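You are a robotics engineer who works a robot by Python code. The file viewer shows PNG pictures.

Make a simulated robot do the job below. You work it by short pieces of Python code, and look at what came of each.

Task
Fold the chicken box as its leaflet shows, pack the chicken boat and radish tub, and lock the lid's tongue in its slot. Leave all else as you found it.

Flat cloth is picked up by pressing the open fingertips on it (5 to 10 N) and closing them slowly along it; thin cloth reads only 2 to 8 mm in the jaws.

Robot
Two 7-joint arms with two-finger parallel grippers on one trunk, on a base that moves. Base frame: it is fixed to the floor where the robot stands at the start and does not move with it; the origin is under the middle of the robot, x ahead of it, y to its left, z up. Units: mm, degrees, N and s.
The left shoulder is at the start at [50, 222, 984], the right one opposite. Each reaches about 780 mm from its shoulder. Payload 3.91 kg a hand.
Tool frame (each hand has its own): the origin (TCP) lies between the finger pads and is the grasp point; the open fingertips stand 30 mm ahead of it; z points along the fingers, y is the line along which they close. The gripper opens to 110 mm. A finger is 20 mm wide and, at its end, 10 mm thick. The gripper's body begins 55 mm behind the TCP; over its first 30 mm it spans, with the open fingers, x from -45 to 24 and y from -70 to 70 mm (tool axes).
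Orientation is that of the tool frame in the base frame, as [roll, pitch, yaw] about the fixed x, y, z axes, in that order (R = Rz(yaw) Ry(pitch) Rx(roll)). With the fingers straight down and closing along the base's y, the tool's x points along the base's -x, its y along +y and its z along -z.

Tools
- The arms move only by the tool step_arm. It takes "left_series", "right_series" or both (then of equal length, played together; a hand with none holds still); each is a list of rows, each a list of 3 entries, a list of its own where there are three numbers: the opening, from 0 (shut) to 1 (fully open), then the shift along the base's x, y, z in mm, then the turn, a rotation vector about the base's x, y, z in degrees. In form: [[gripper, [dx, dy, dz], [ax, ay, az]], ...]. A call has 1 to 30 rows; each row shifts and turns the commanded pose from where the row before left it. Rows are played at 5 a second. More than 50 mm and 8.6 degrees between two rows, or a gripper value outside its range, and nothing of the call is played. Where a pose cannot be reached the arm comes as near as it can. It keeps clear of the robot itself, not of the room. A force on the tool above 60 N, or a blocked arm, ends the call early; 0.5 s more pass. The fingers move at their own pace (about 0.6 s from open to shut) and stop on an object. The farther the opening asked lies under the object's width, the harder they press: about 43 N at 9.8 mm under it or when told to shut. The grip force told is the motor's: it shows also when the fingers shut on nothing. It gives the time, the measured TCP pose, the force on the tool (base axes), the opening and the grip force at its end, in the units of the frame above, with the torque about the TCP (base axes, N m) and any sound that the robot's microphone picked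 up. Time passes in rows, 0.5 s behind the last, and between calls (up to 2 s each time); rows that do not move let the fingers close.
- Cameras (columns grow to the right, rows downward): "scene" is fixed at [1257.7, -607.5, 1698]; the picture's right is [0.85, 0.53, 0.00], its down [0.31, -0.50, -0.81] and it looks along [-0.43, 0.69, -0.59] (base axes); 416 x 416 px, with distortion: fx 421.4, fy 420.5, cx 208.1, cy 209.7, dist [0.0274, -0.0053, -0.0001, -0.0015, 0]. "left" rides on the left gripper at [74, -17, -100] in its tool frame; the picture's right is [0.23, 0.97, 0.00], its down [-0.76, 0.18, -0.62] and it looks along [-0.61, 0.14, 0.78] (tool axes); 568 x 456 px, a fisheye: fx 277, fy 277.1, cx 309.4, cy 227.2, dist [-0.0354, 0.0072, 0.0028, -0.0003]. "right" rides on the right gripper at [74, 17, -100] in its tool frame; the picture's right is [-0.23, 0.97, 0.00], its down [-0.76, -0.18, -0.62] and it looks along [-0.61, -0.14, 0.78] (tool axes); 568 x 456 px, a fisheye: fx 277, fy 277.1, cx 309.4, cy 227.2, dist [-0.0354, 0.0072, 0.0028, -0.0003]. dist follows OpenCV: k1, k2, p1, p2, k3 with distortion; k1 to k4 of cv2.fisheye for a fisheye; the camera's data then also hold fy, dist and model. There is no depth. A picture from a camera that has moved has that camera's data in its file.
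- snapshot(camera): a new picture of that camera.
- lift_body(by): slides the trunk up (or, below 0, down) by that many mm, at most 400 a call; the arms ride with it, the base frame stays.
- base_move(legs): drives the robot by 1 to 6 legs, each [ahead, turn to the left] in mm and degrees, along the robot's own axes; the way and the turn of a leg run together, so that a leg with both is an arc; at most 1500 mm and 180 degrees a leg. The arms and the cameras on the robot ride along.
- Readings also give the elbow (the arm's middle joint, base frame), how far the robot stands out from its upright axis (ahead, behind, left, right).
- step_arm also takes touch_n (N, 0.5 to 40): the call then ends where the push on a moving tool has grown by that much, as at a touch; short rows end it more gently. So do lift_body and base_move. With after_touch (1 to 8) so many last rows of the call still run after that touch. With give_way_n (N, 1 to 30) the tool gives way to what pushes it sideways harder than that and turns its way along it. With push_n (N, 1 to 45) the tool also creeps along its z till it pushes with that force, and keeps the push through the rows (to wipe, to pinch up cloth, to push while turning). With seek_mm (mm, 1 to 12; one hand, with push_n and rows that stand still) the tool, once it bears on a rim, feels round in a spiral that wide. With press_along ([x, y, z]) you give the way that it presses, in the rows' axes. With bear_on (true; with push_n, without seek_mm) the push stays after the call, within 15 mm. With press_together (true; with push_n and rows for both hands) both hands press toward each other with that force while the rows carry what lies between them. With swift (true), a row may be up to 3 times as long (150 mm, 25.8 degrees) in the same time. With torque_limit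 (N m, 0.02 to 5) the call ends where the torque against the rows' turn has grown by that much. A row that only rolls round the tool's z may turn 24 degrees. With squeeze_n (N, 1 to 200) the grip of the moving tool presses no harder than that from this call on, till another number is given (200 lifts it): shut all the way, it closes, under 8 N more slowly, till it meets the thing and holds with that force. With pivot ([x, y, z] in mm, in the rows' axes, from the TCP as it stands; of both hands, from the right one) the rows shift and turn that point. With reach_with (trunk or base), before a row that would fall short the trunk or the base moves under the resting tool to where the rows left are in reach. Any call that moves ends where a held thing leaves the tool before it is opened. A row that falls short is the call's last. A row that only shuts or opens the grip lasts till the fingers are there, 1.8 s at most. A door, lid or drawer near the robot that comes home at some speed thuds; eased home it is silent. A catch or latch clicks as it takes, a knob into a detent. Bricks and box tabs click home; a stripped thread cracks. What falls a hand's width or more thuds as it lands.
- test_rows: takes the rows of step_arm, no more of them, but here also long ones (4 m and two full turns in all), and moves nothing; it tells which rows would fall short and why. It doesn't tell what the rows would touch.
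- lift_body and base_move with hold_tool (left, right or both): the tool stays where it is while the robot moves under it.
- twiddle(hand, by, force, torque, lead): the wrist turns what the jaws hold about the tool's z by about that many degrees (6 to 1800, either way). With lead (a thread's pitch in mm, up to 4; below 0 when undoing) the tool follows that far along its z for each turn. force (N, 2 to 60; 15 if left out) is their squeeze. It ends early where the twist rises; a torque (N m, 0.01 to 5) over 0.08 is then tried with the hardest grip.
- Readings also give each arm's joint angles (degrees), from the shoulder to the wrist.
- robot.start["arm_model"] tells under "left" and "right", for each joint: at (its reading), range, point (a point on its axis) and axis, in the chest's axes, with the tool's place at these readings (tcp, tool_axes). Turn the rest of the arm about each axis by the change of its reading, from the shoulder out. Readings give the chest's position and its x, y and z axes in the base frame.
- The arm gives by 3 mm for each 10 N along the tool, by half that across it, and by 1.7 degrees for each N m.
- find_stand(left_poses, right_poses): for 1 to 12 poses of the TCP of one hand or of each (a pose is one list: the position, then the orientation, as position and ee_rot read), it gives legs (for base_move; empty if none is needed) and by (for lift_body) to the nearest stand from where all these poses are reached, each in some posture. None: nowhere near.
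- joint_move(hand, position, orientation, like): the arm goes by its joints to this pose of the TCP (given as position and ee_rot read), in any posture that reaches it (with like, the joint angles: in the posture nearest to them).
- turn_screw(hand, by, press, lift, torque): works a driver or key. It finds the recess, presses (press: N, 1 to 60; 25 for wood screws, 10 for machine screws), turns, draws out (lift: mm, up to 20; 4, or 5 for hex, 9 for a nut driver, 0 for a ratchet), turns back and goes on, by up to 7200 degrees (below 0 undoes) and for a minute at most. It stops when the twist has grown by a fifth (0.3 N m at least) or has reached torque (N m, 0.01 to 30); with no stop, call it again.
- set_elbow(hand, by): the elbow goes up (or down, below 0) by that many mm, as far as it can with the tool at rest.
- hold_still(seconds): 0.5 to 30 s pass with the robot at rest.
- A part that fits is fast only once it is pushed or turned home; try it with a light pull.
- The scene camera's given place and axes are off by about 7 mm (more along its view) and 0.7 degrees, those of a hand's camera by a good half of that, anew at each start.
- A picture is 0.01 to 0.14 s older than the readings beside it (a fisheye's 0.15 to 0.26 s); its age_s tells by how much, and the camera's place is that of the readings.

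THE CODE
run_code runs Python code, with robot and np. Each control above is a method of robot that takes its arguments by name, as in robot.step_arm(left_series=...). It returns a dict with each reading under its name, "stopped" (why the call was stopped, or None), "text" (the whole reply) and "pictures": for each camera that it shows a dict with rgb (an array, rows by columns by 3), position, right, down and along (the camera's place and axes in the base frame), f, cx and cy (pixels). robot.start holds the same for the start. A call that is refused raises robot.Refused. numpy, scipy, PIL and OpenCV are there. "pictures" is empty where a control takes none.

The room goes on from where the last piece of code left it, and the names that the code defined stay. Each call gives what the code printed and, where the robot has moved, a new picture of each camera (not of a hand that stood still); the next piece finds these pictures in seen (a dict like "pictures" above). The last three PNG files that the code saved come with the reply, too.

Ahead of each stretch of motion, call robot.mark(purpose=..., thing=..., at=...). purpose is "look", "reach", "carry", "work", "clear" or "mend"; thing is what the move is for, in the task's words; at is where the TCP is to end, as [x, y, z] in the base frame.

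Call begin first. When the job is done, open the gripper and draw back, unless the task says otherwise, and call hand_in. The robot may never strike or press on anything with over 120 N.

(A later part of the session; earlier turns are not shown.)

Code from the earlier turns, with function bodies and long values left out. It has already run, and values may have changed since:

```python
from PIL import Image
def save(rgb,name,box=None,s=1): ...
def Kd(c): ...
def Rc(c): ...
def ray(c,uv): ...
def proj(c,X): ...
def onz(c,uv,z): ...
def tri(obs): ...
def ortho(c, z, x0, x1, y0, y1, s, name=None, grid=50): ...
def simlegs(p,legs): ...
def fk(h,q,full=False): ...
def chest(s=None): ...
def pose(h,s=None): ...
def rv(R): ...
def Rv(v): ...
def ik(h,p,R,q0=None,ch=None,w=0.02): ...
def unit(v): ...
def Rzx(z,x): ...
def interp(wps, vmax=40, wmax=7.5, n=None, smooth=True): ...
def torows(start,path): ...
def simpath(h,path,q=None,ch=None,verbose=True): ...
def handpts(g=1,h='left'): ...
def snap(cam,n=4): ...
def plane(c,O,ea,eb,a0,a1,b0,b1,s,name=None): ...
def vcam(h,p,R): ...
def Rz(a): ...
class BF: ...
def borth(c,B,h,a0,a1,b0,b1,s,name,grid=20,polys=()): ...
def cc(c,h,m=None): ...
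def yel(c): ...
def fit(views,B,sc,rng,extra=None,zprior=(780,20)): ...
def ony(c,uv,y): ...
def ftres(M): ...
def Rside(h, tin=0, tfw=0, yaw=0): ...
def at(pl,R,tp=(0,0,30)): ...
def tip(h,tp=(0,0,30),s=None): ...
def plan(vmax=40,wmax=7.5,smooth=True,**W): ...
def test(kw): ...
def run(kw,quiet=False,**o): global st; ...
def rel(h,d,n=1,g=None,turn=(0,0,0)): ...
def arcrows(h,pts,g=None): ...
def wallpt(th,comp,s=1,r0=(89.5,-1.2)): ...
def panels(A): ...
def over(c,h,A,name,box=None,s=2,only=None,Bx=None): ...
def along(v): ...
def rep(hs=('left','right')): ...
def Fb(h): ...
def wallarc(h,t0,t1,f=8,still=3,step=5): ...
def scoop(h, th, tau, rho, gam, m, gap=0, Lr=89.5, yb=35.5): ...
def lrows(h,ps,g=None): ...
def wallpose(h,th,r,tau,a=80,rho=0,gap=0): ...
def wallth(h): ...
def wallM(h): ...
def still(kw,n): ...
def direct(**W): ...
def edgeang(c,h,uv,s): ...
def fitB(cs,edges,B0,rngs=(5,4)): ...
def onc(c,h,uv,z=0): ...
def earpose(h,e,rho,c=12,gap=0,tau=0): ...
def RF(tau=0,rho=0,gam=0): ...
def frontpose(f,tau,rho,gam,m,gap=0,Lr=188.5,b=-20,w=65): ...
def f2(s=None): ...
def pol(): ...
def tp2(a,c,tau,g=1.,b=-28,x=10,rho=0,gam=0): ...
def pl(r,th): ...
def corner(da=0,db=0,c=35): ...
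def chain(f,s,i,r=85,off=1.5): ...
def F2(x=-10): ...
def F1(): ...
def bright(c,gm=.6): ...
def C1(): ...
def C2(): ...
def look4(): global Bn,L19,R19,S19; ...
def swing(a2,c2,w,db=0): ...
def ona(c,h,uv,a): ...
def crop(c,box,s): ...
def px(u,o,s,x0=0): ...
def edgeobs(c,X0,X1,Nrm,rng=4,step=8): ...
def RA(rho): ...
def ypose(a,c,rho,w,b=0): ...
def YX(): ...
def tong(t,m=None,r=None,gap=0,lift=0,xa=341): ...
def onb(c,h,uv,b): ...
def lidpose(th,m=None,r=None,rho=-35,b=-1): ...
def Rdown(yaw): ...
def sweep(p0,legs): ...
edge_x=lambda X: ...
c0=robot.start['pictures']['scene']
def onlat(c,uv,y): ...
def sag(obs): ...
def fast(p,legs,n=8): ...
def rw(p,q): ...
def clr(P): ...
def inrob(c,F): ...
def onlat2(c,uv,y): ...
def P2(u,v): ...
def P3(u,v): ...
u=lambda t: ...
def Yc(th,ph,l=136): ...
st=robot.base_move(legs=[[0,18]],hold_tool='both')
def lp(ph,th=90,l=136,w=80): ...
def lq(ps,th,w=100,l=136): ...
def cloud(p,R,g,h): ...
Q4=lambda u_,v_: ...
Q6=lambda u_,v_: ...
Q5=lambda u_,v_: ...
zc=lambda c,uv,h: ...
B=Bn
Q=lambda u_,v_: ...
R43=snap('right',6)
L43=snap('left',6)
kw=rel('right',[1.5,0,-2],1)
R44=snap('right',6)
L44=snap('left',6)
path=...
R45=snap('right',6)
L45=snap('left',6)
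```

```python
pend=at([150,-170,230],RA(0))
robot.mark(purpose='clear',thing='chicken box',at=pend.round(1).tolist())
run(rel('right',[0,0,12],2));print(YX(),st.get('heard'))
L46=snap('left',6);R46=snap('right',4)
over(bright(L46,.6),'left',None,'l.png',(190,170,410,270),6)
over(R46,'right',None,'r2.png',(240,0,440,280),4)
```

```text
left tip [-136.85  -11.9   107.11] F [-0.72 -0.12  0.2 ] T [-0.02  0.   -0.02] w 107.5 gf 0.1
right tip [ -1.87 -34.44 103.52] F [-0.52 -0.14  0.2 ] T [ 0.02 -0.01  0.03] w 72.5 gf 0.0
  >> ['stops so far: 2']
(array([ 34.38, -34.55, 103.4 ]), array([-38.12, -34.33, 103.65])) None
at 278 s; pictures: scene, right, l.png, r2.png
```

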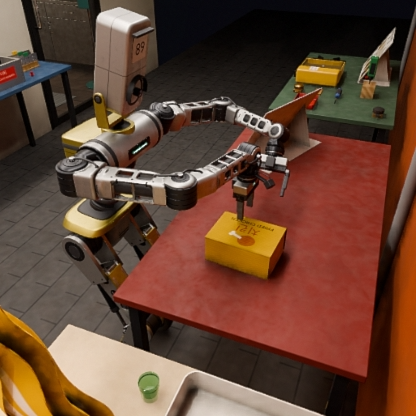

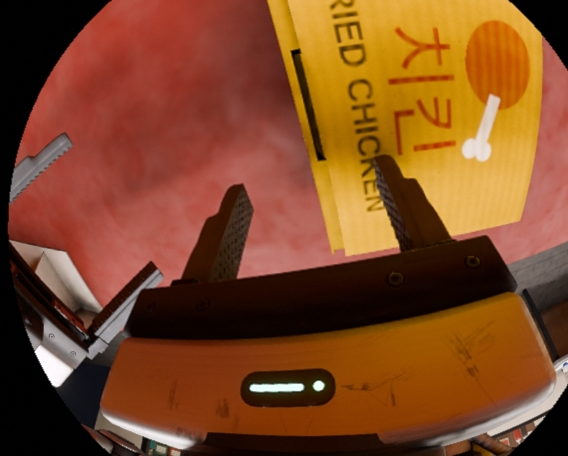

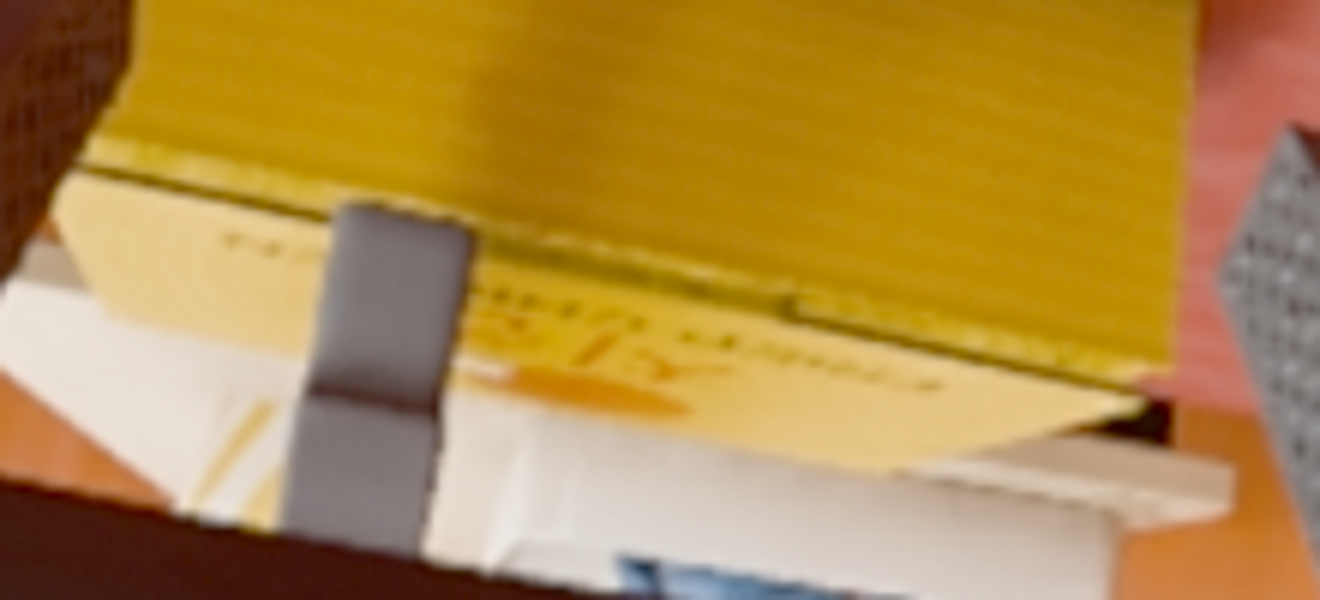

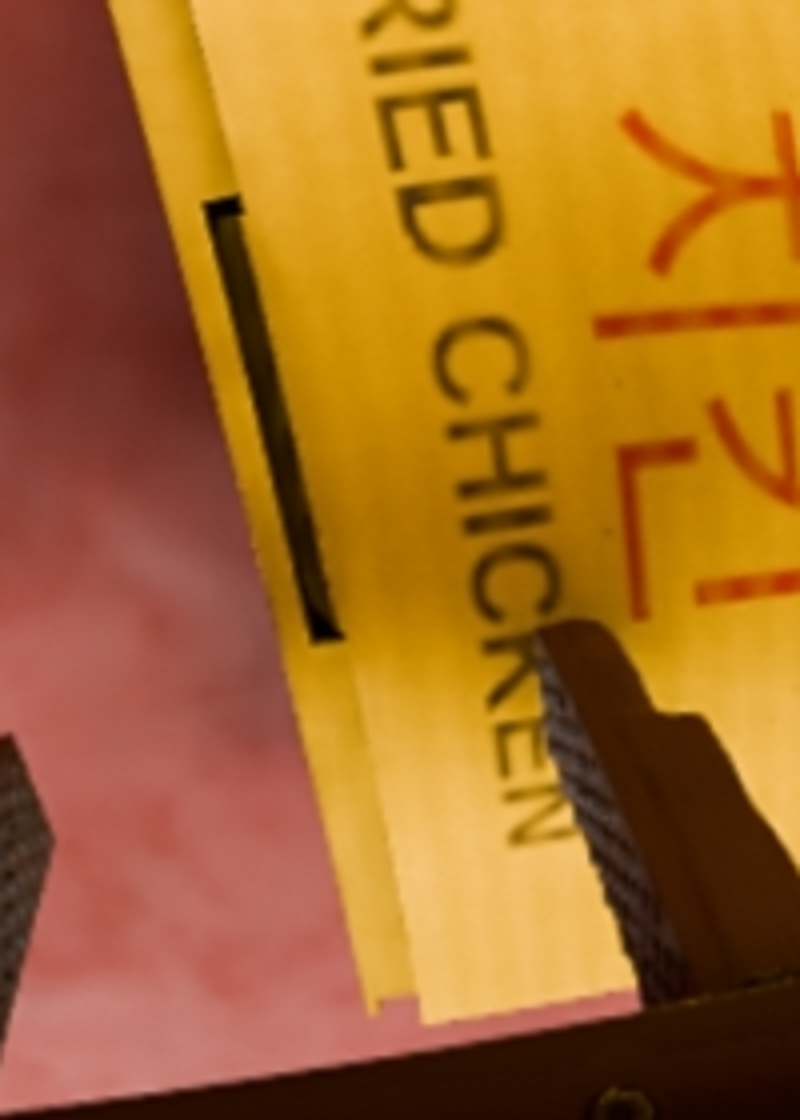

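```python
kw,pa=plan(vmax=36,right=[(at([25,-55,165],RA(0)),RA(0),.8),(pend,RA(0),1)]);tx=test(kw);print(tx)
if tx.startswith('every'): run(kw)
st=robot.hold_still(seconds=2);print(st.get('heard'))
S47=snap('scene',6);L47=snap('left');R47=snap('right')
Image.fromarray(np.hstack([np.asarray(c0['rgb']).astype(np.uint8),S47['rgb']])).resize((1664,832),Image.BICUBIC).save('s.png')
over(bright(L47,.7),'left',None,'l.png',(170,100,430,280),5)
over(R47,'right',None,'r.png',None,2)
```

```text
every row is in reach
left tip [-136.84  -11.95  107.01] F [ 0.34 -0.54 -0.1 ] T [ 0.02  0.02 -0.01] w 107.5 gf 0.1
right tip [ 149.02 -170.22  230.52] F [ 0.48 -0.25  0.5 ] T [0.   0.   0.02] w 110.0 gf 0.0
  >> ['stops so far: 2']
None
at 282 s; pictures: scene, right, s.png, l.png, r.png
```

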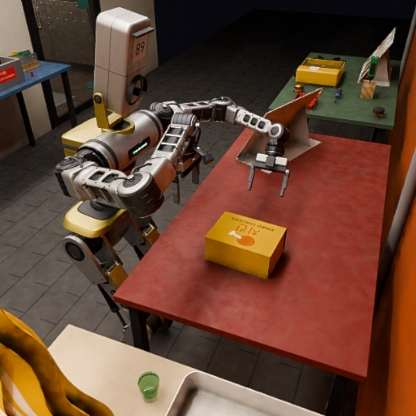

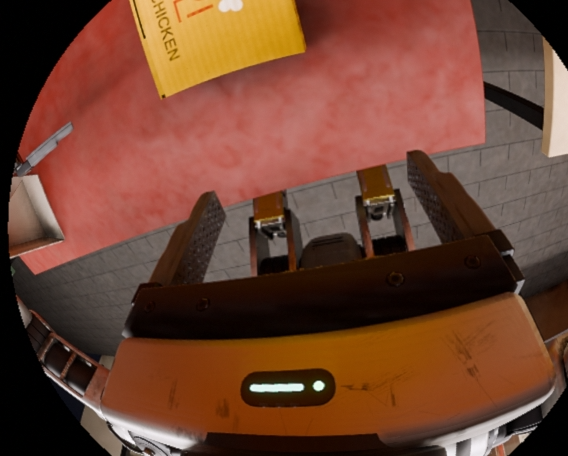

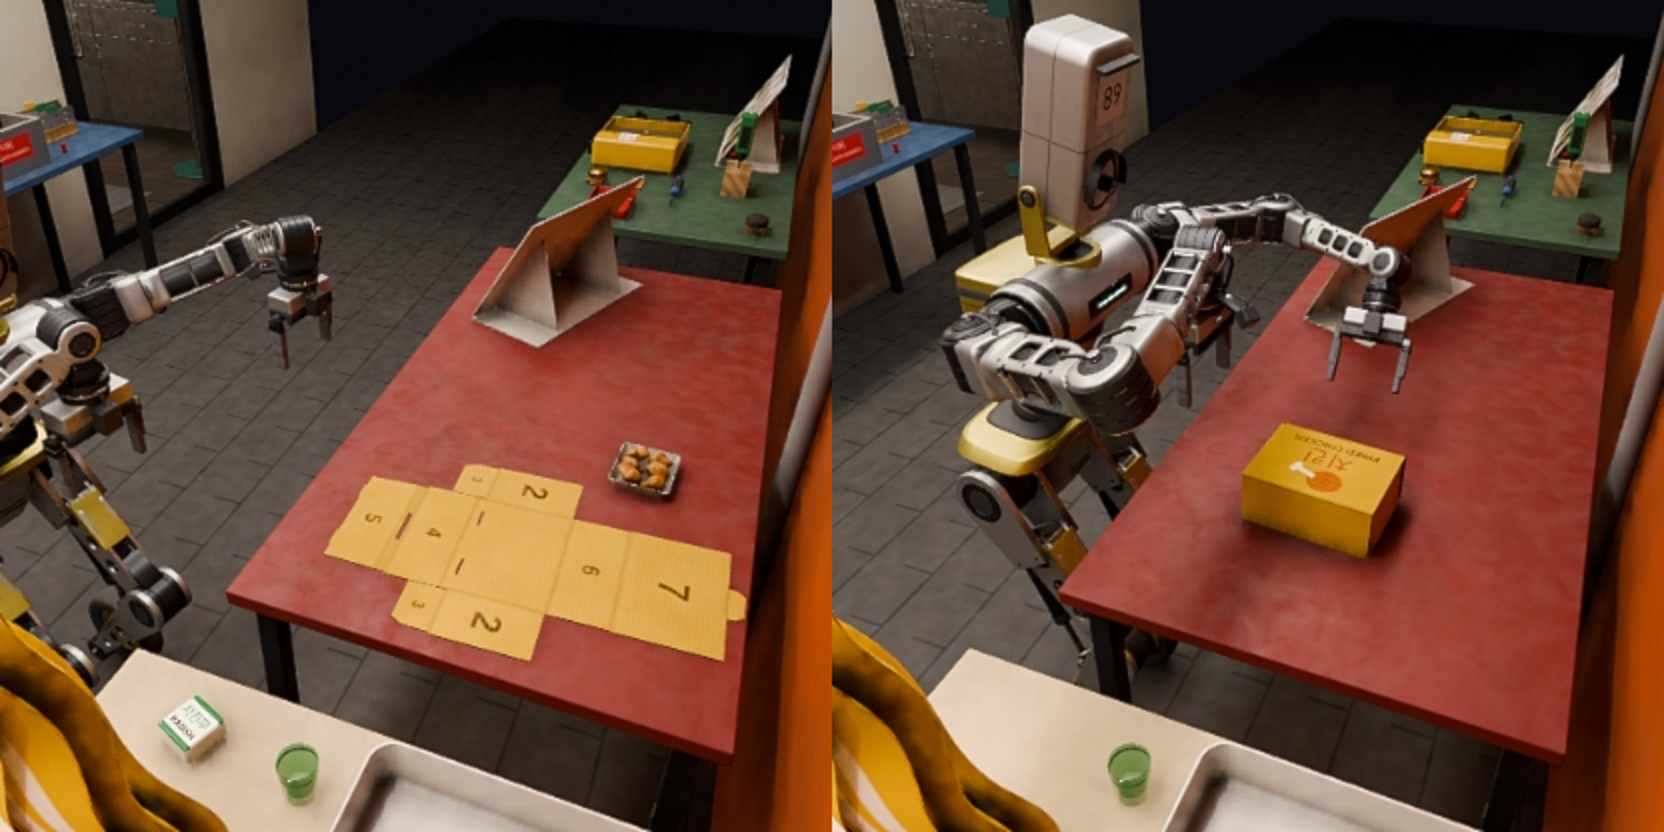

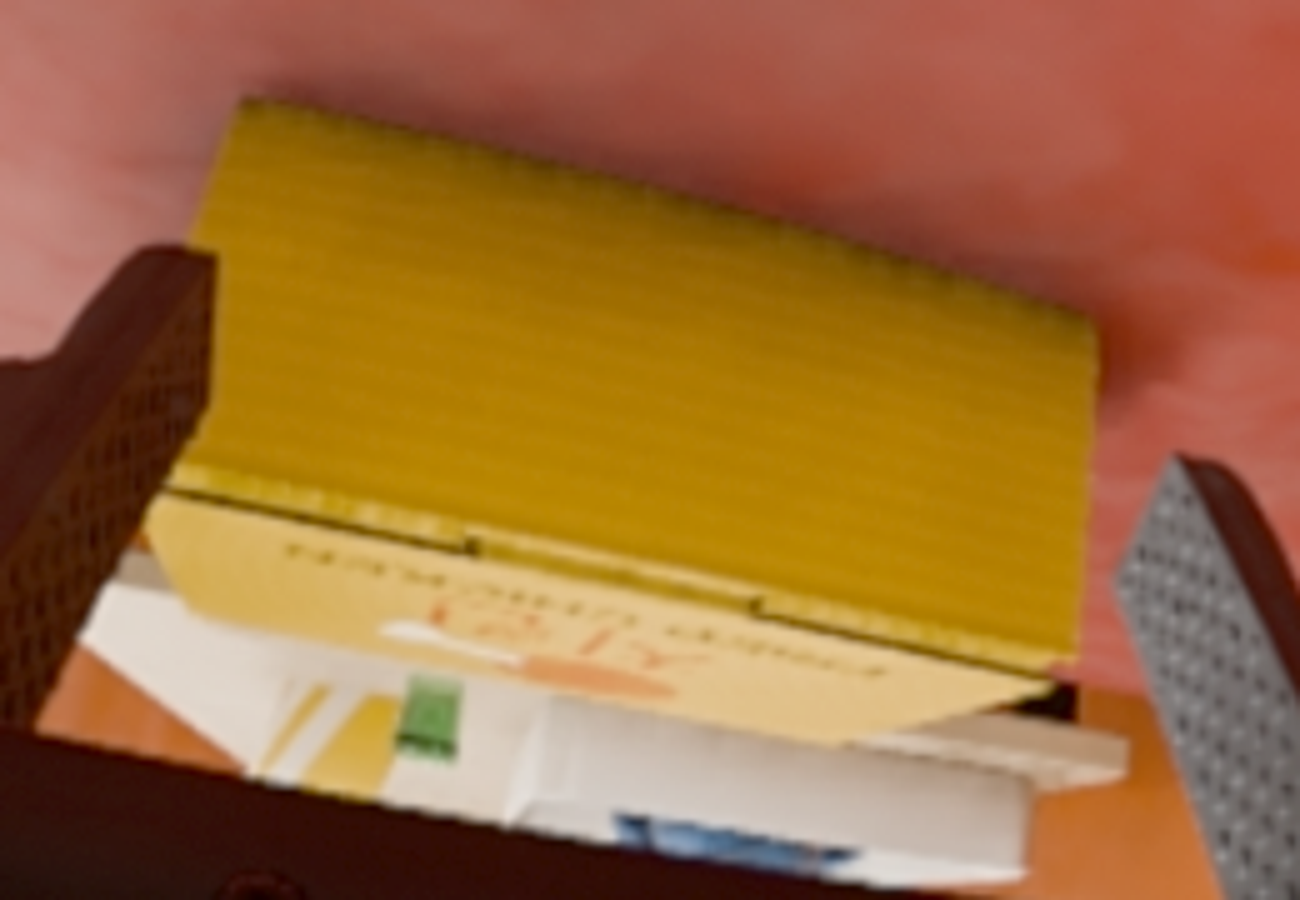

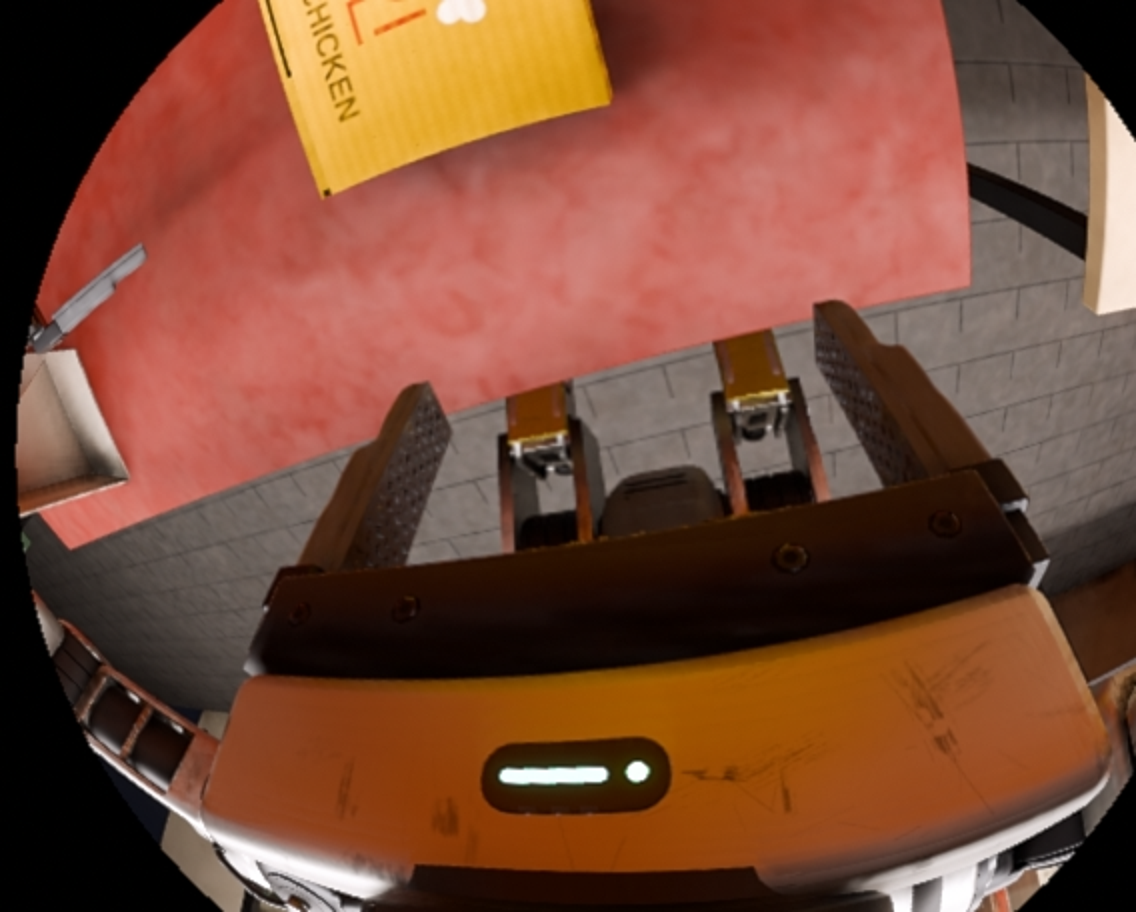

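Request:
hand_in()

```text
Handed in.
```

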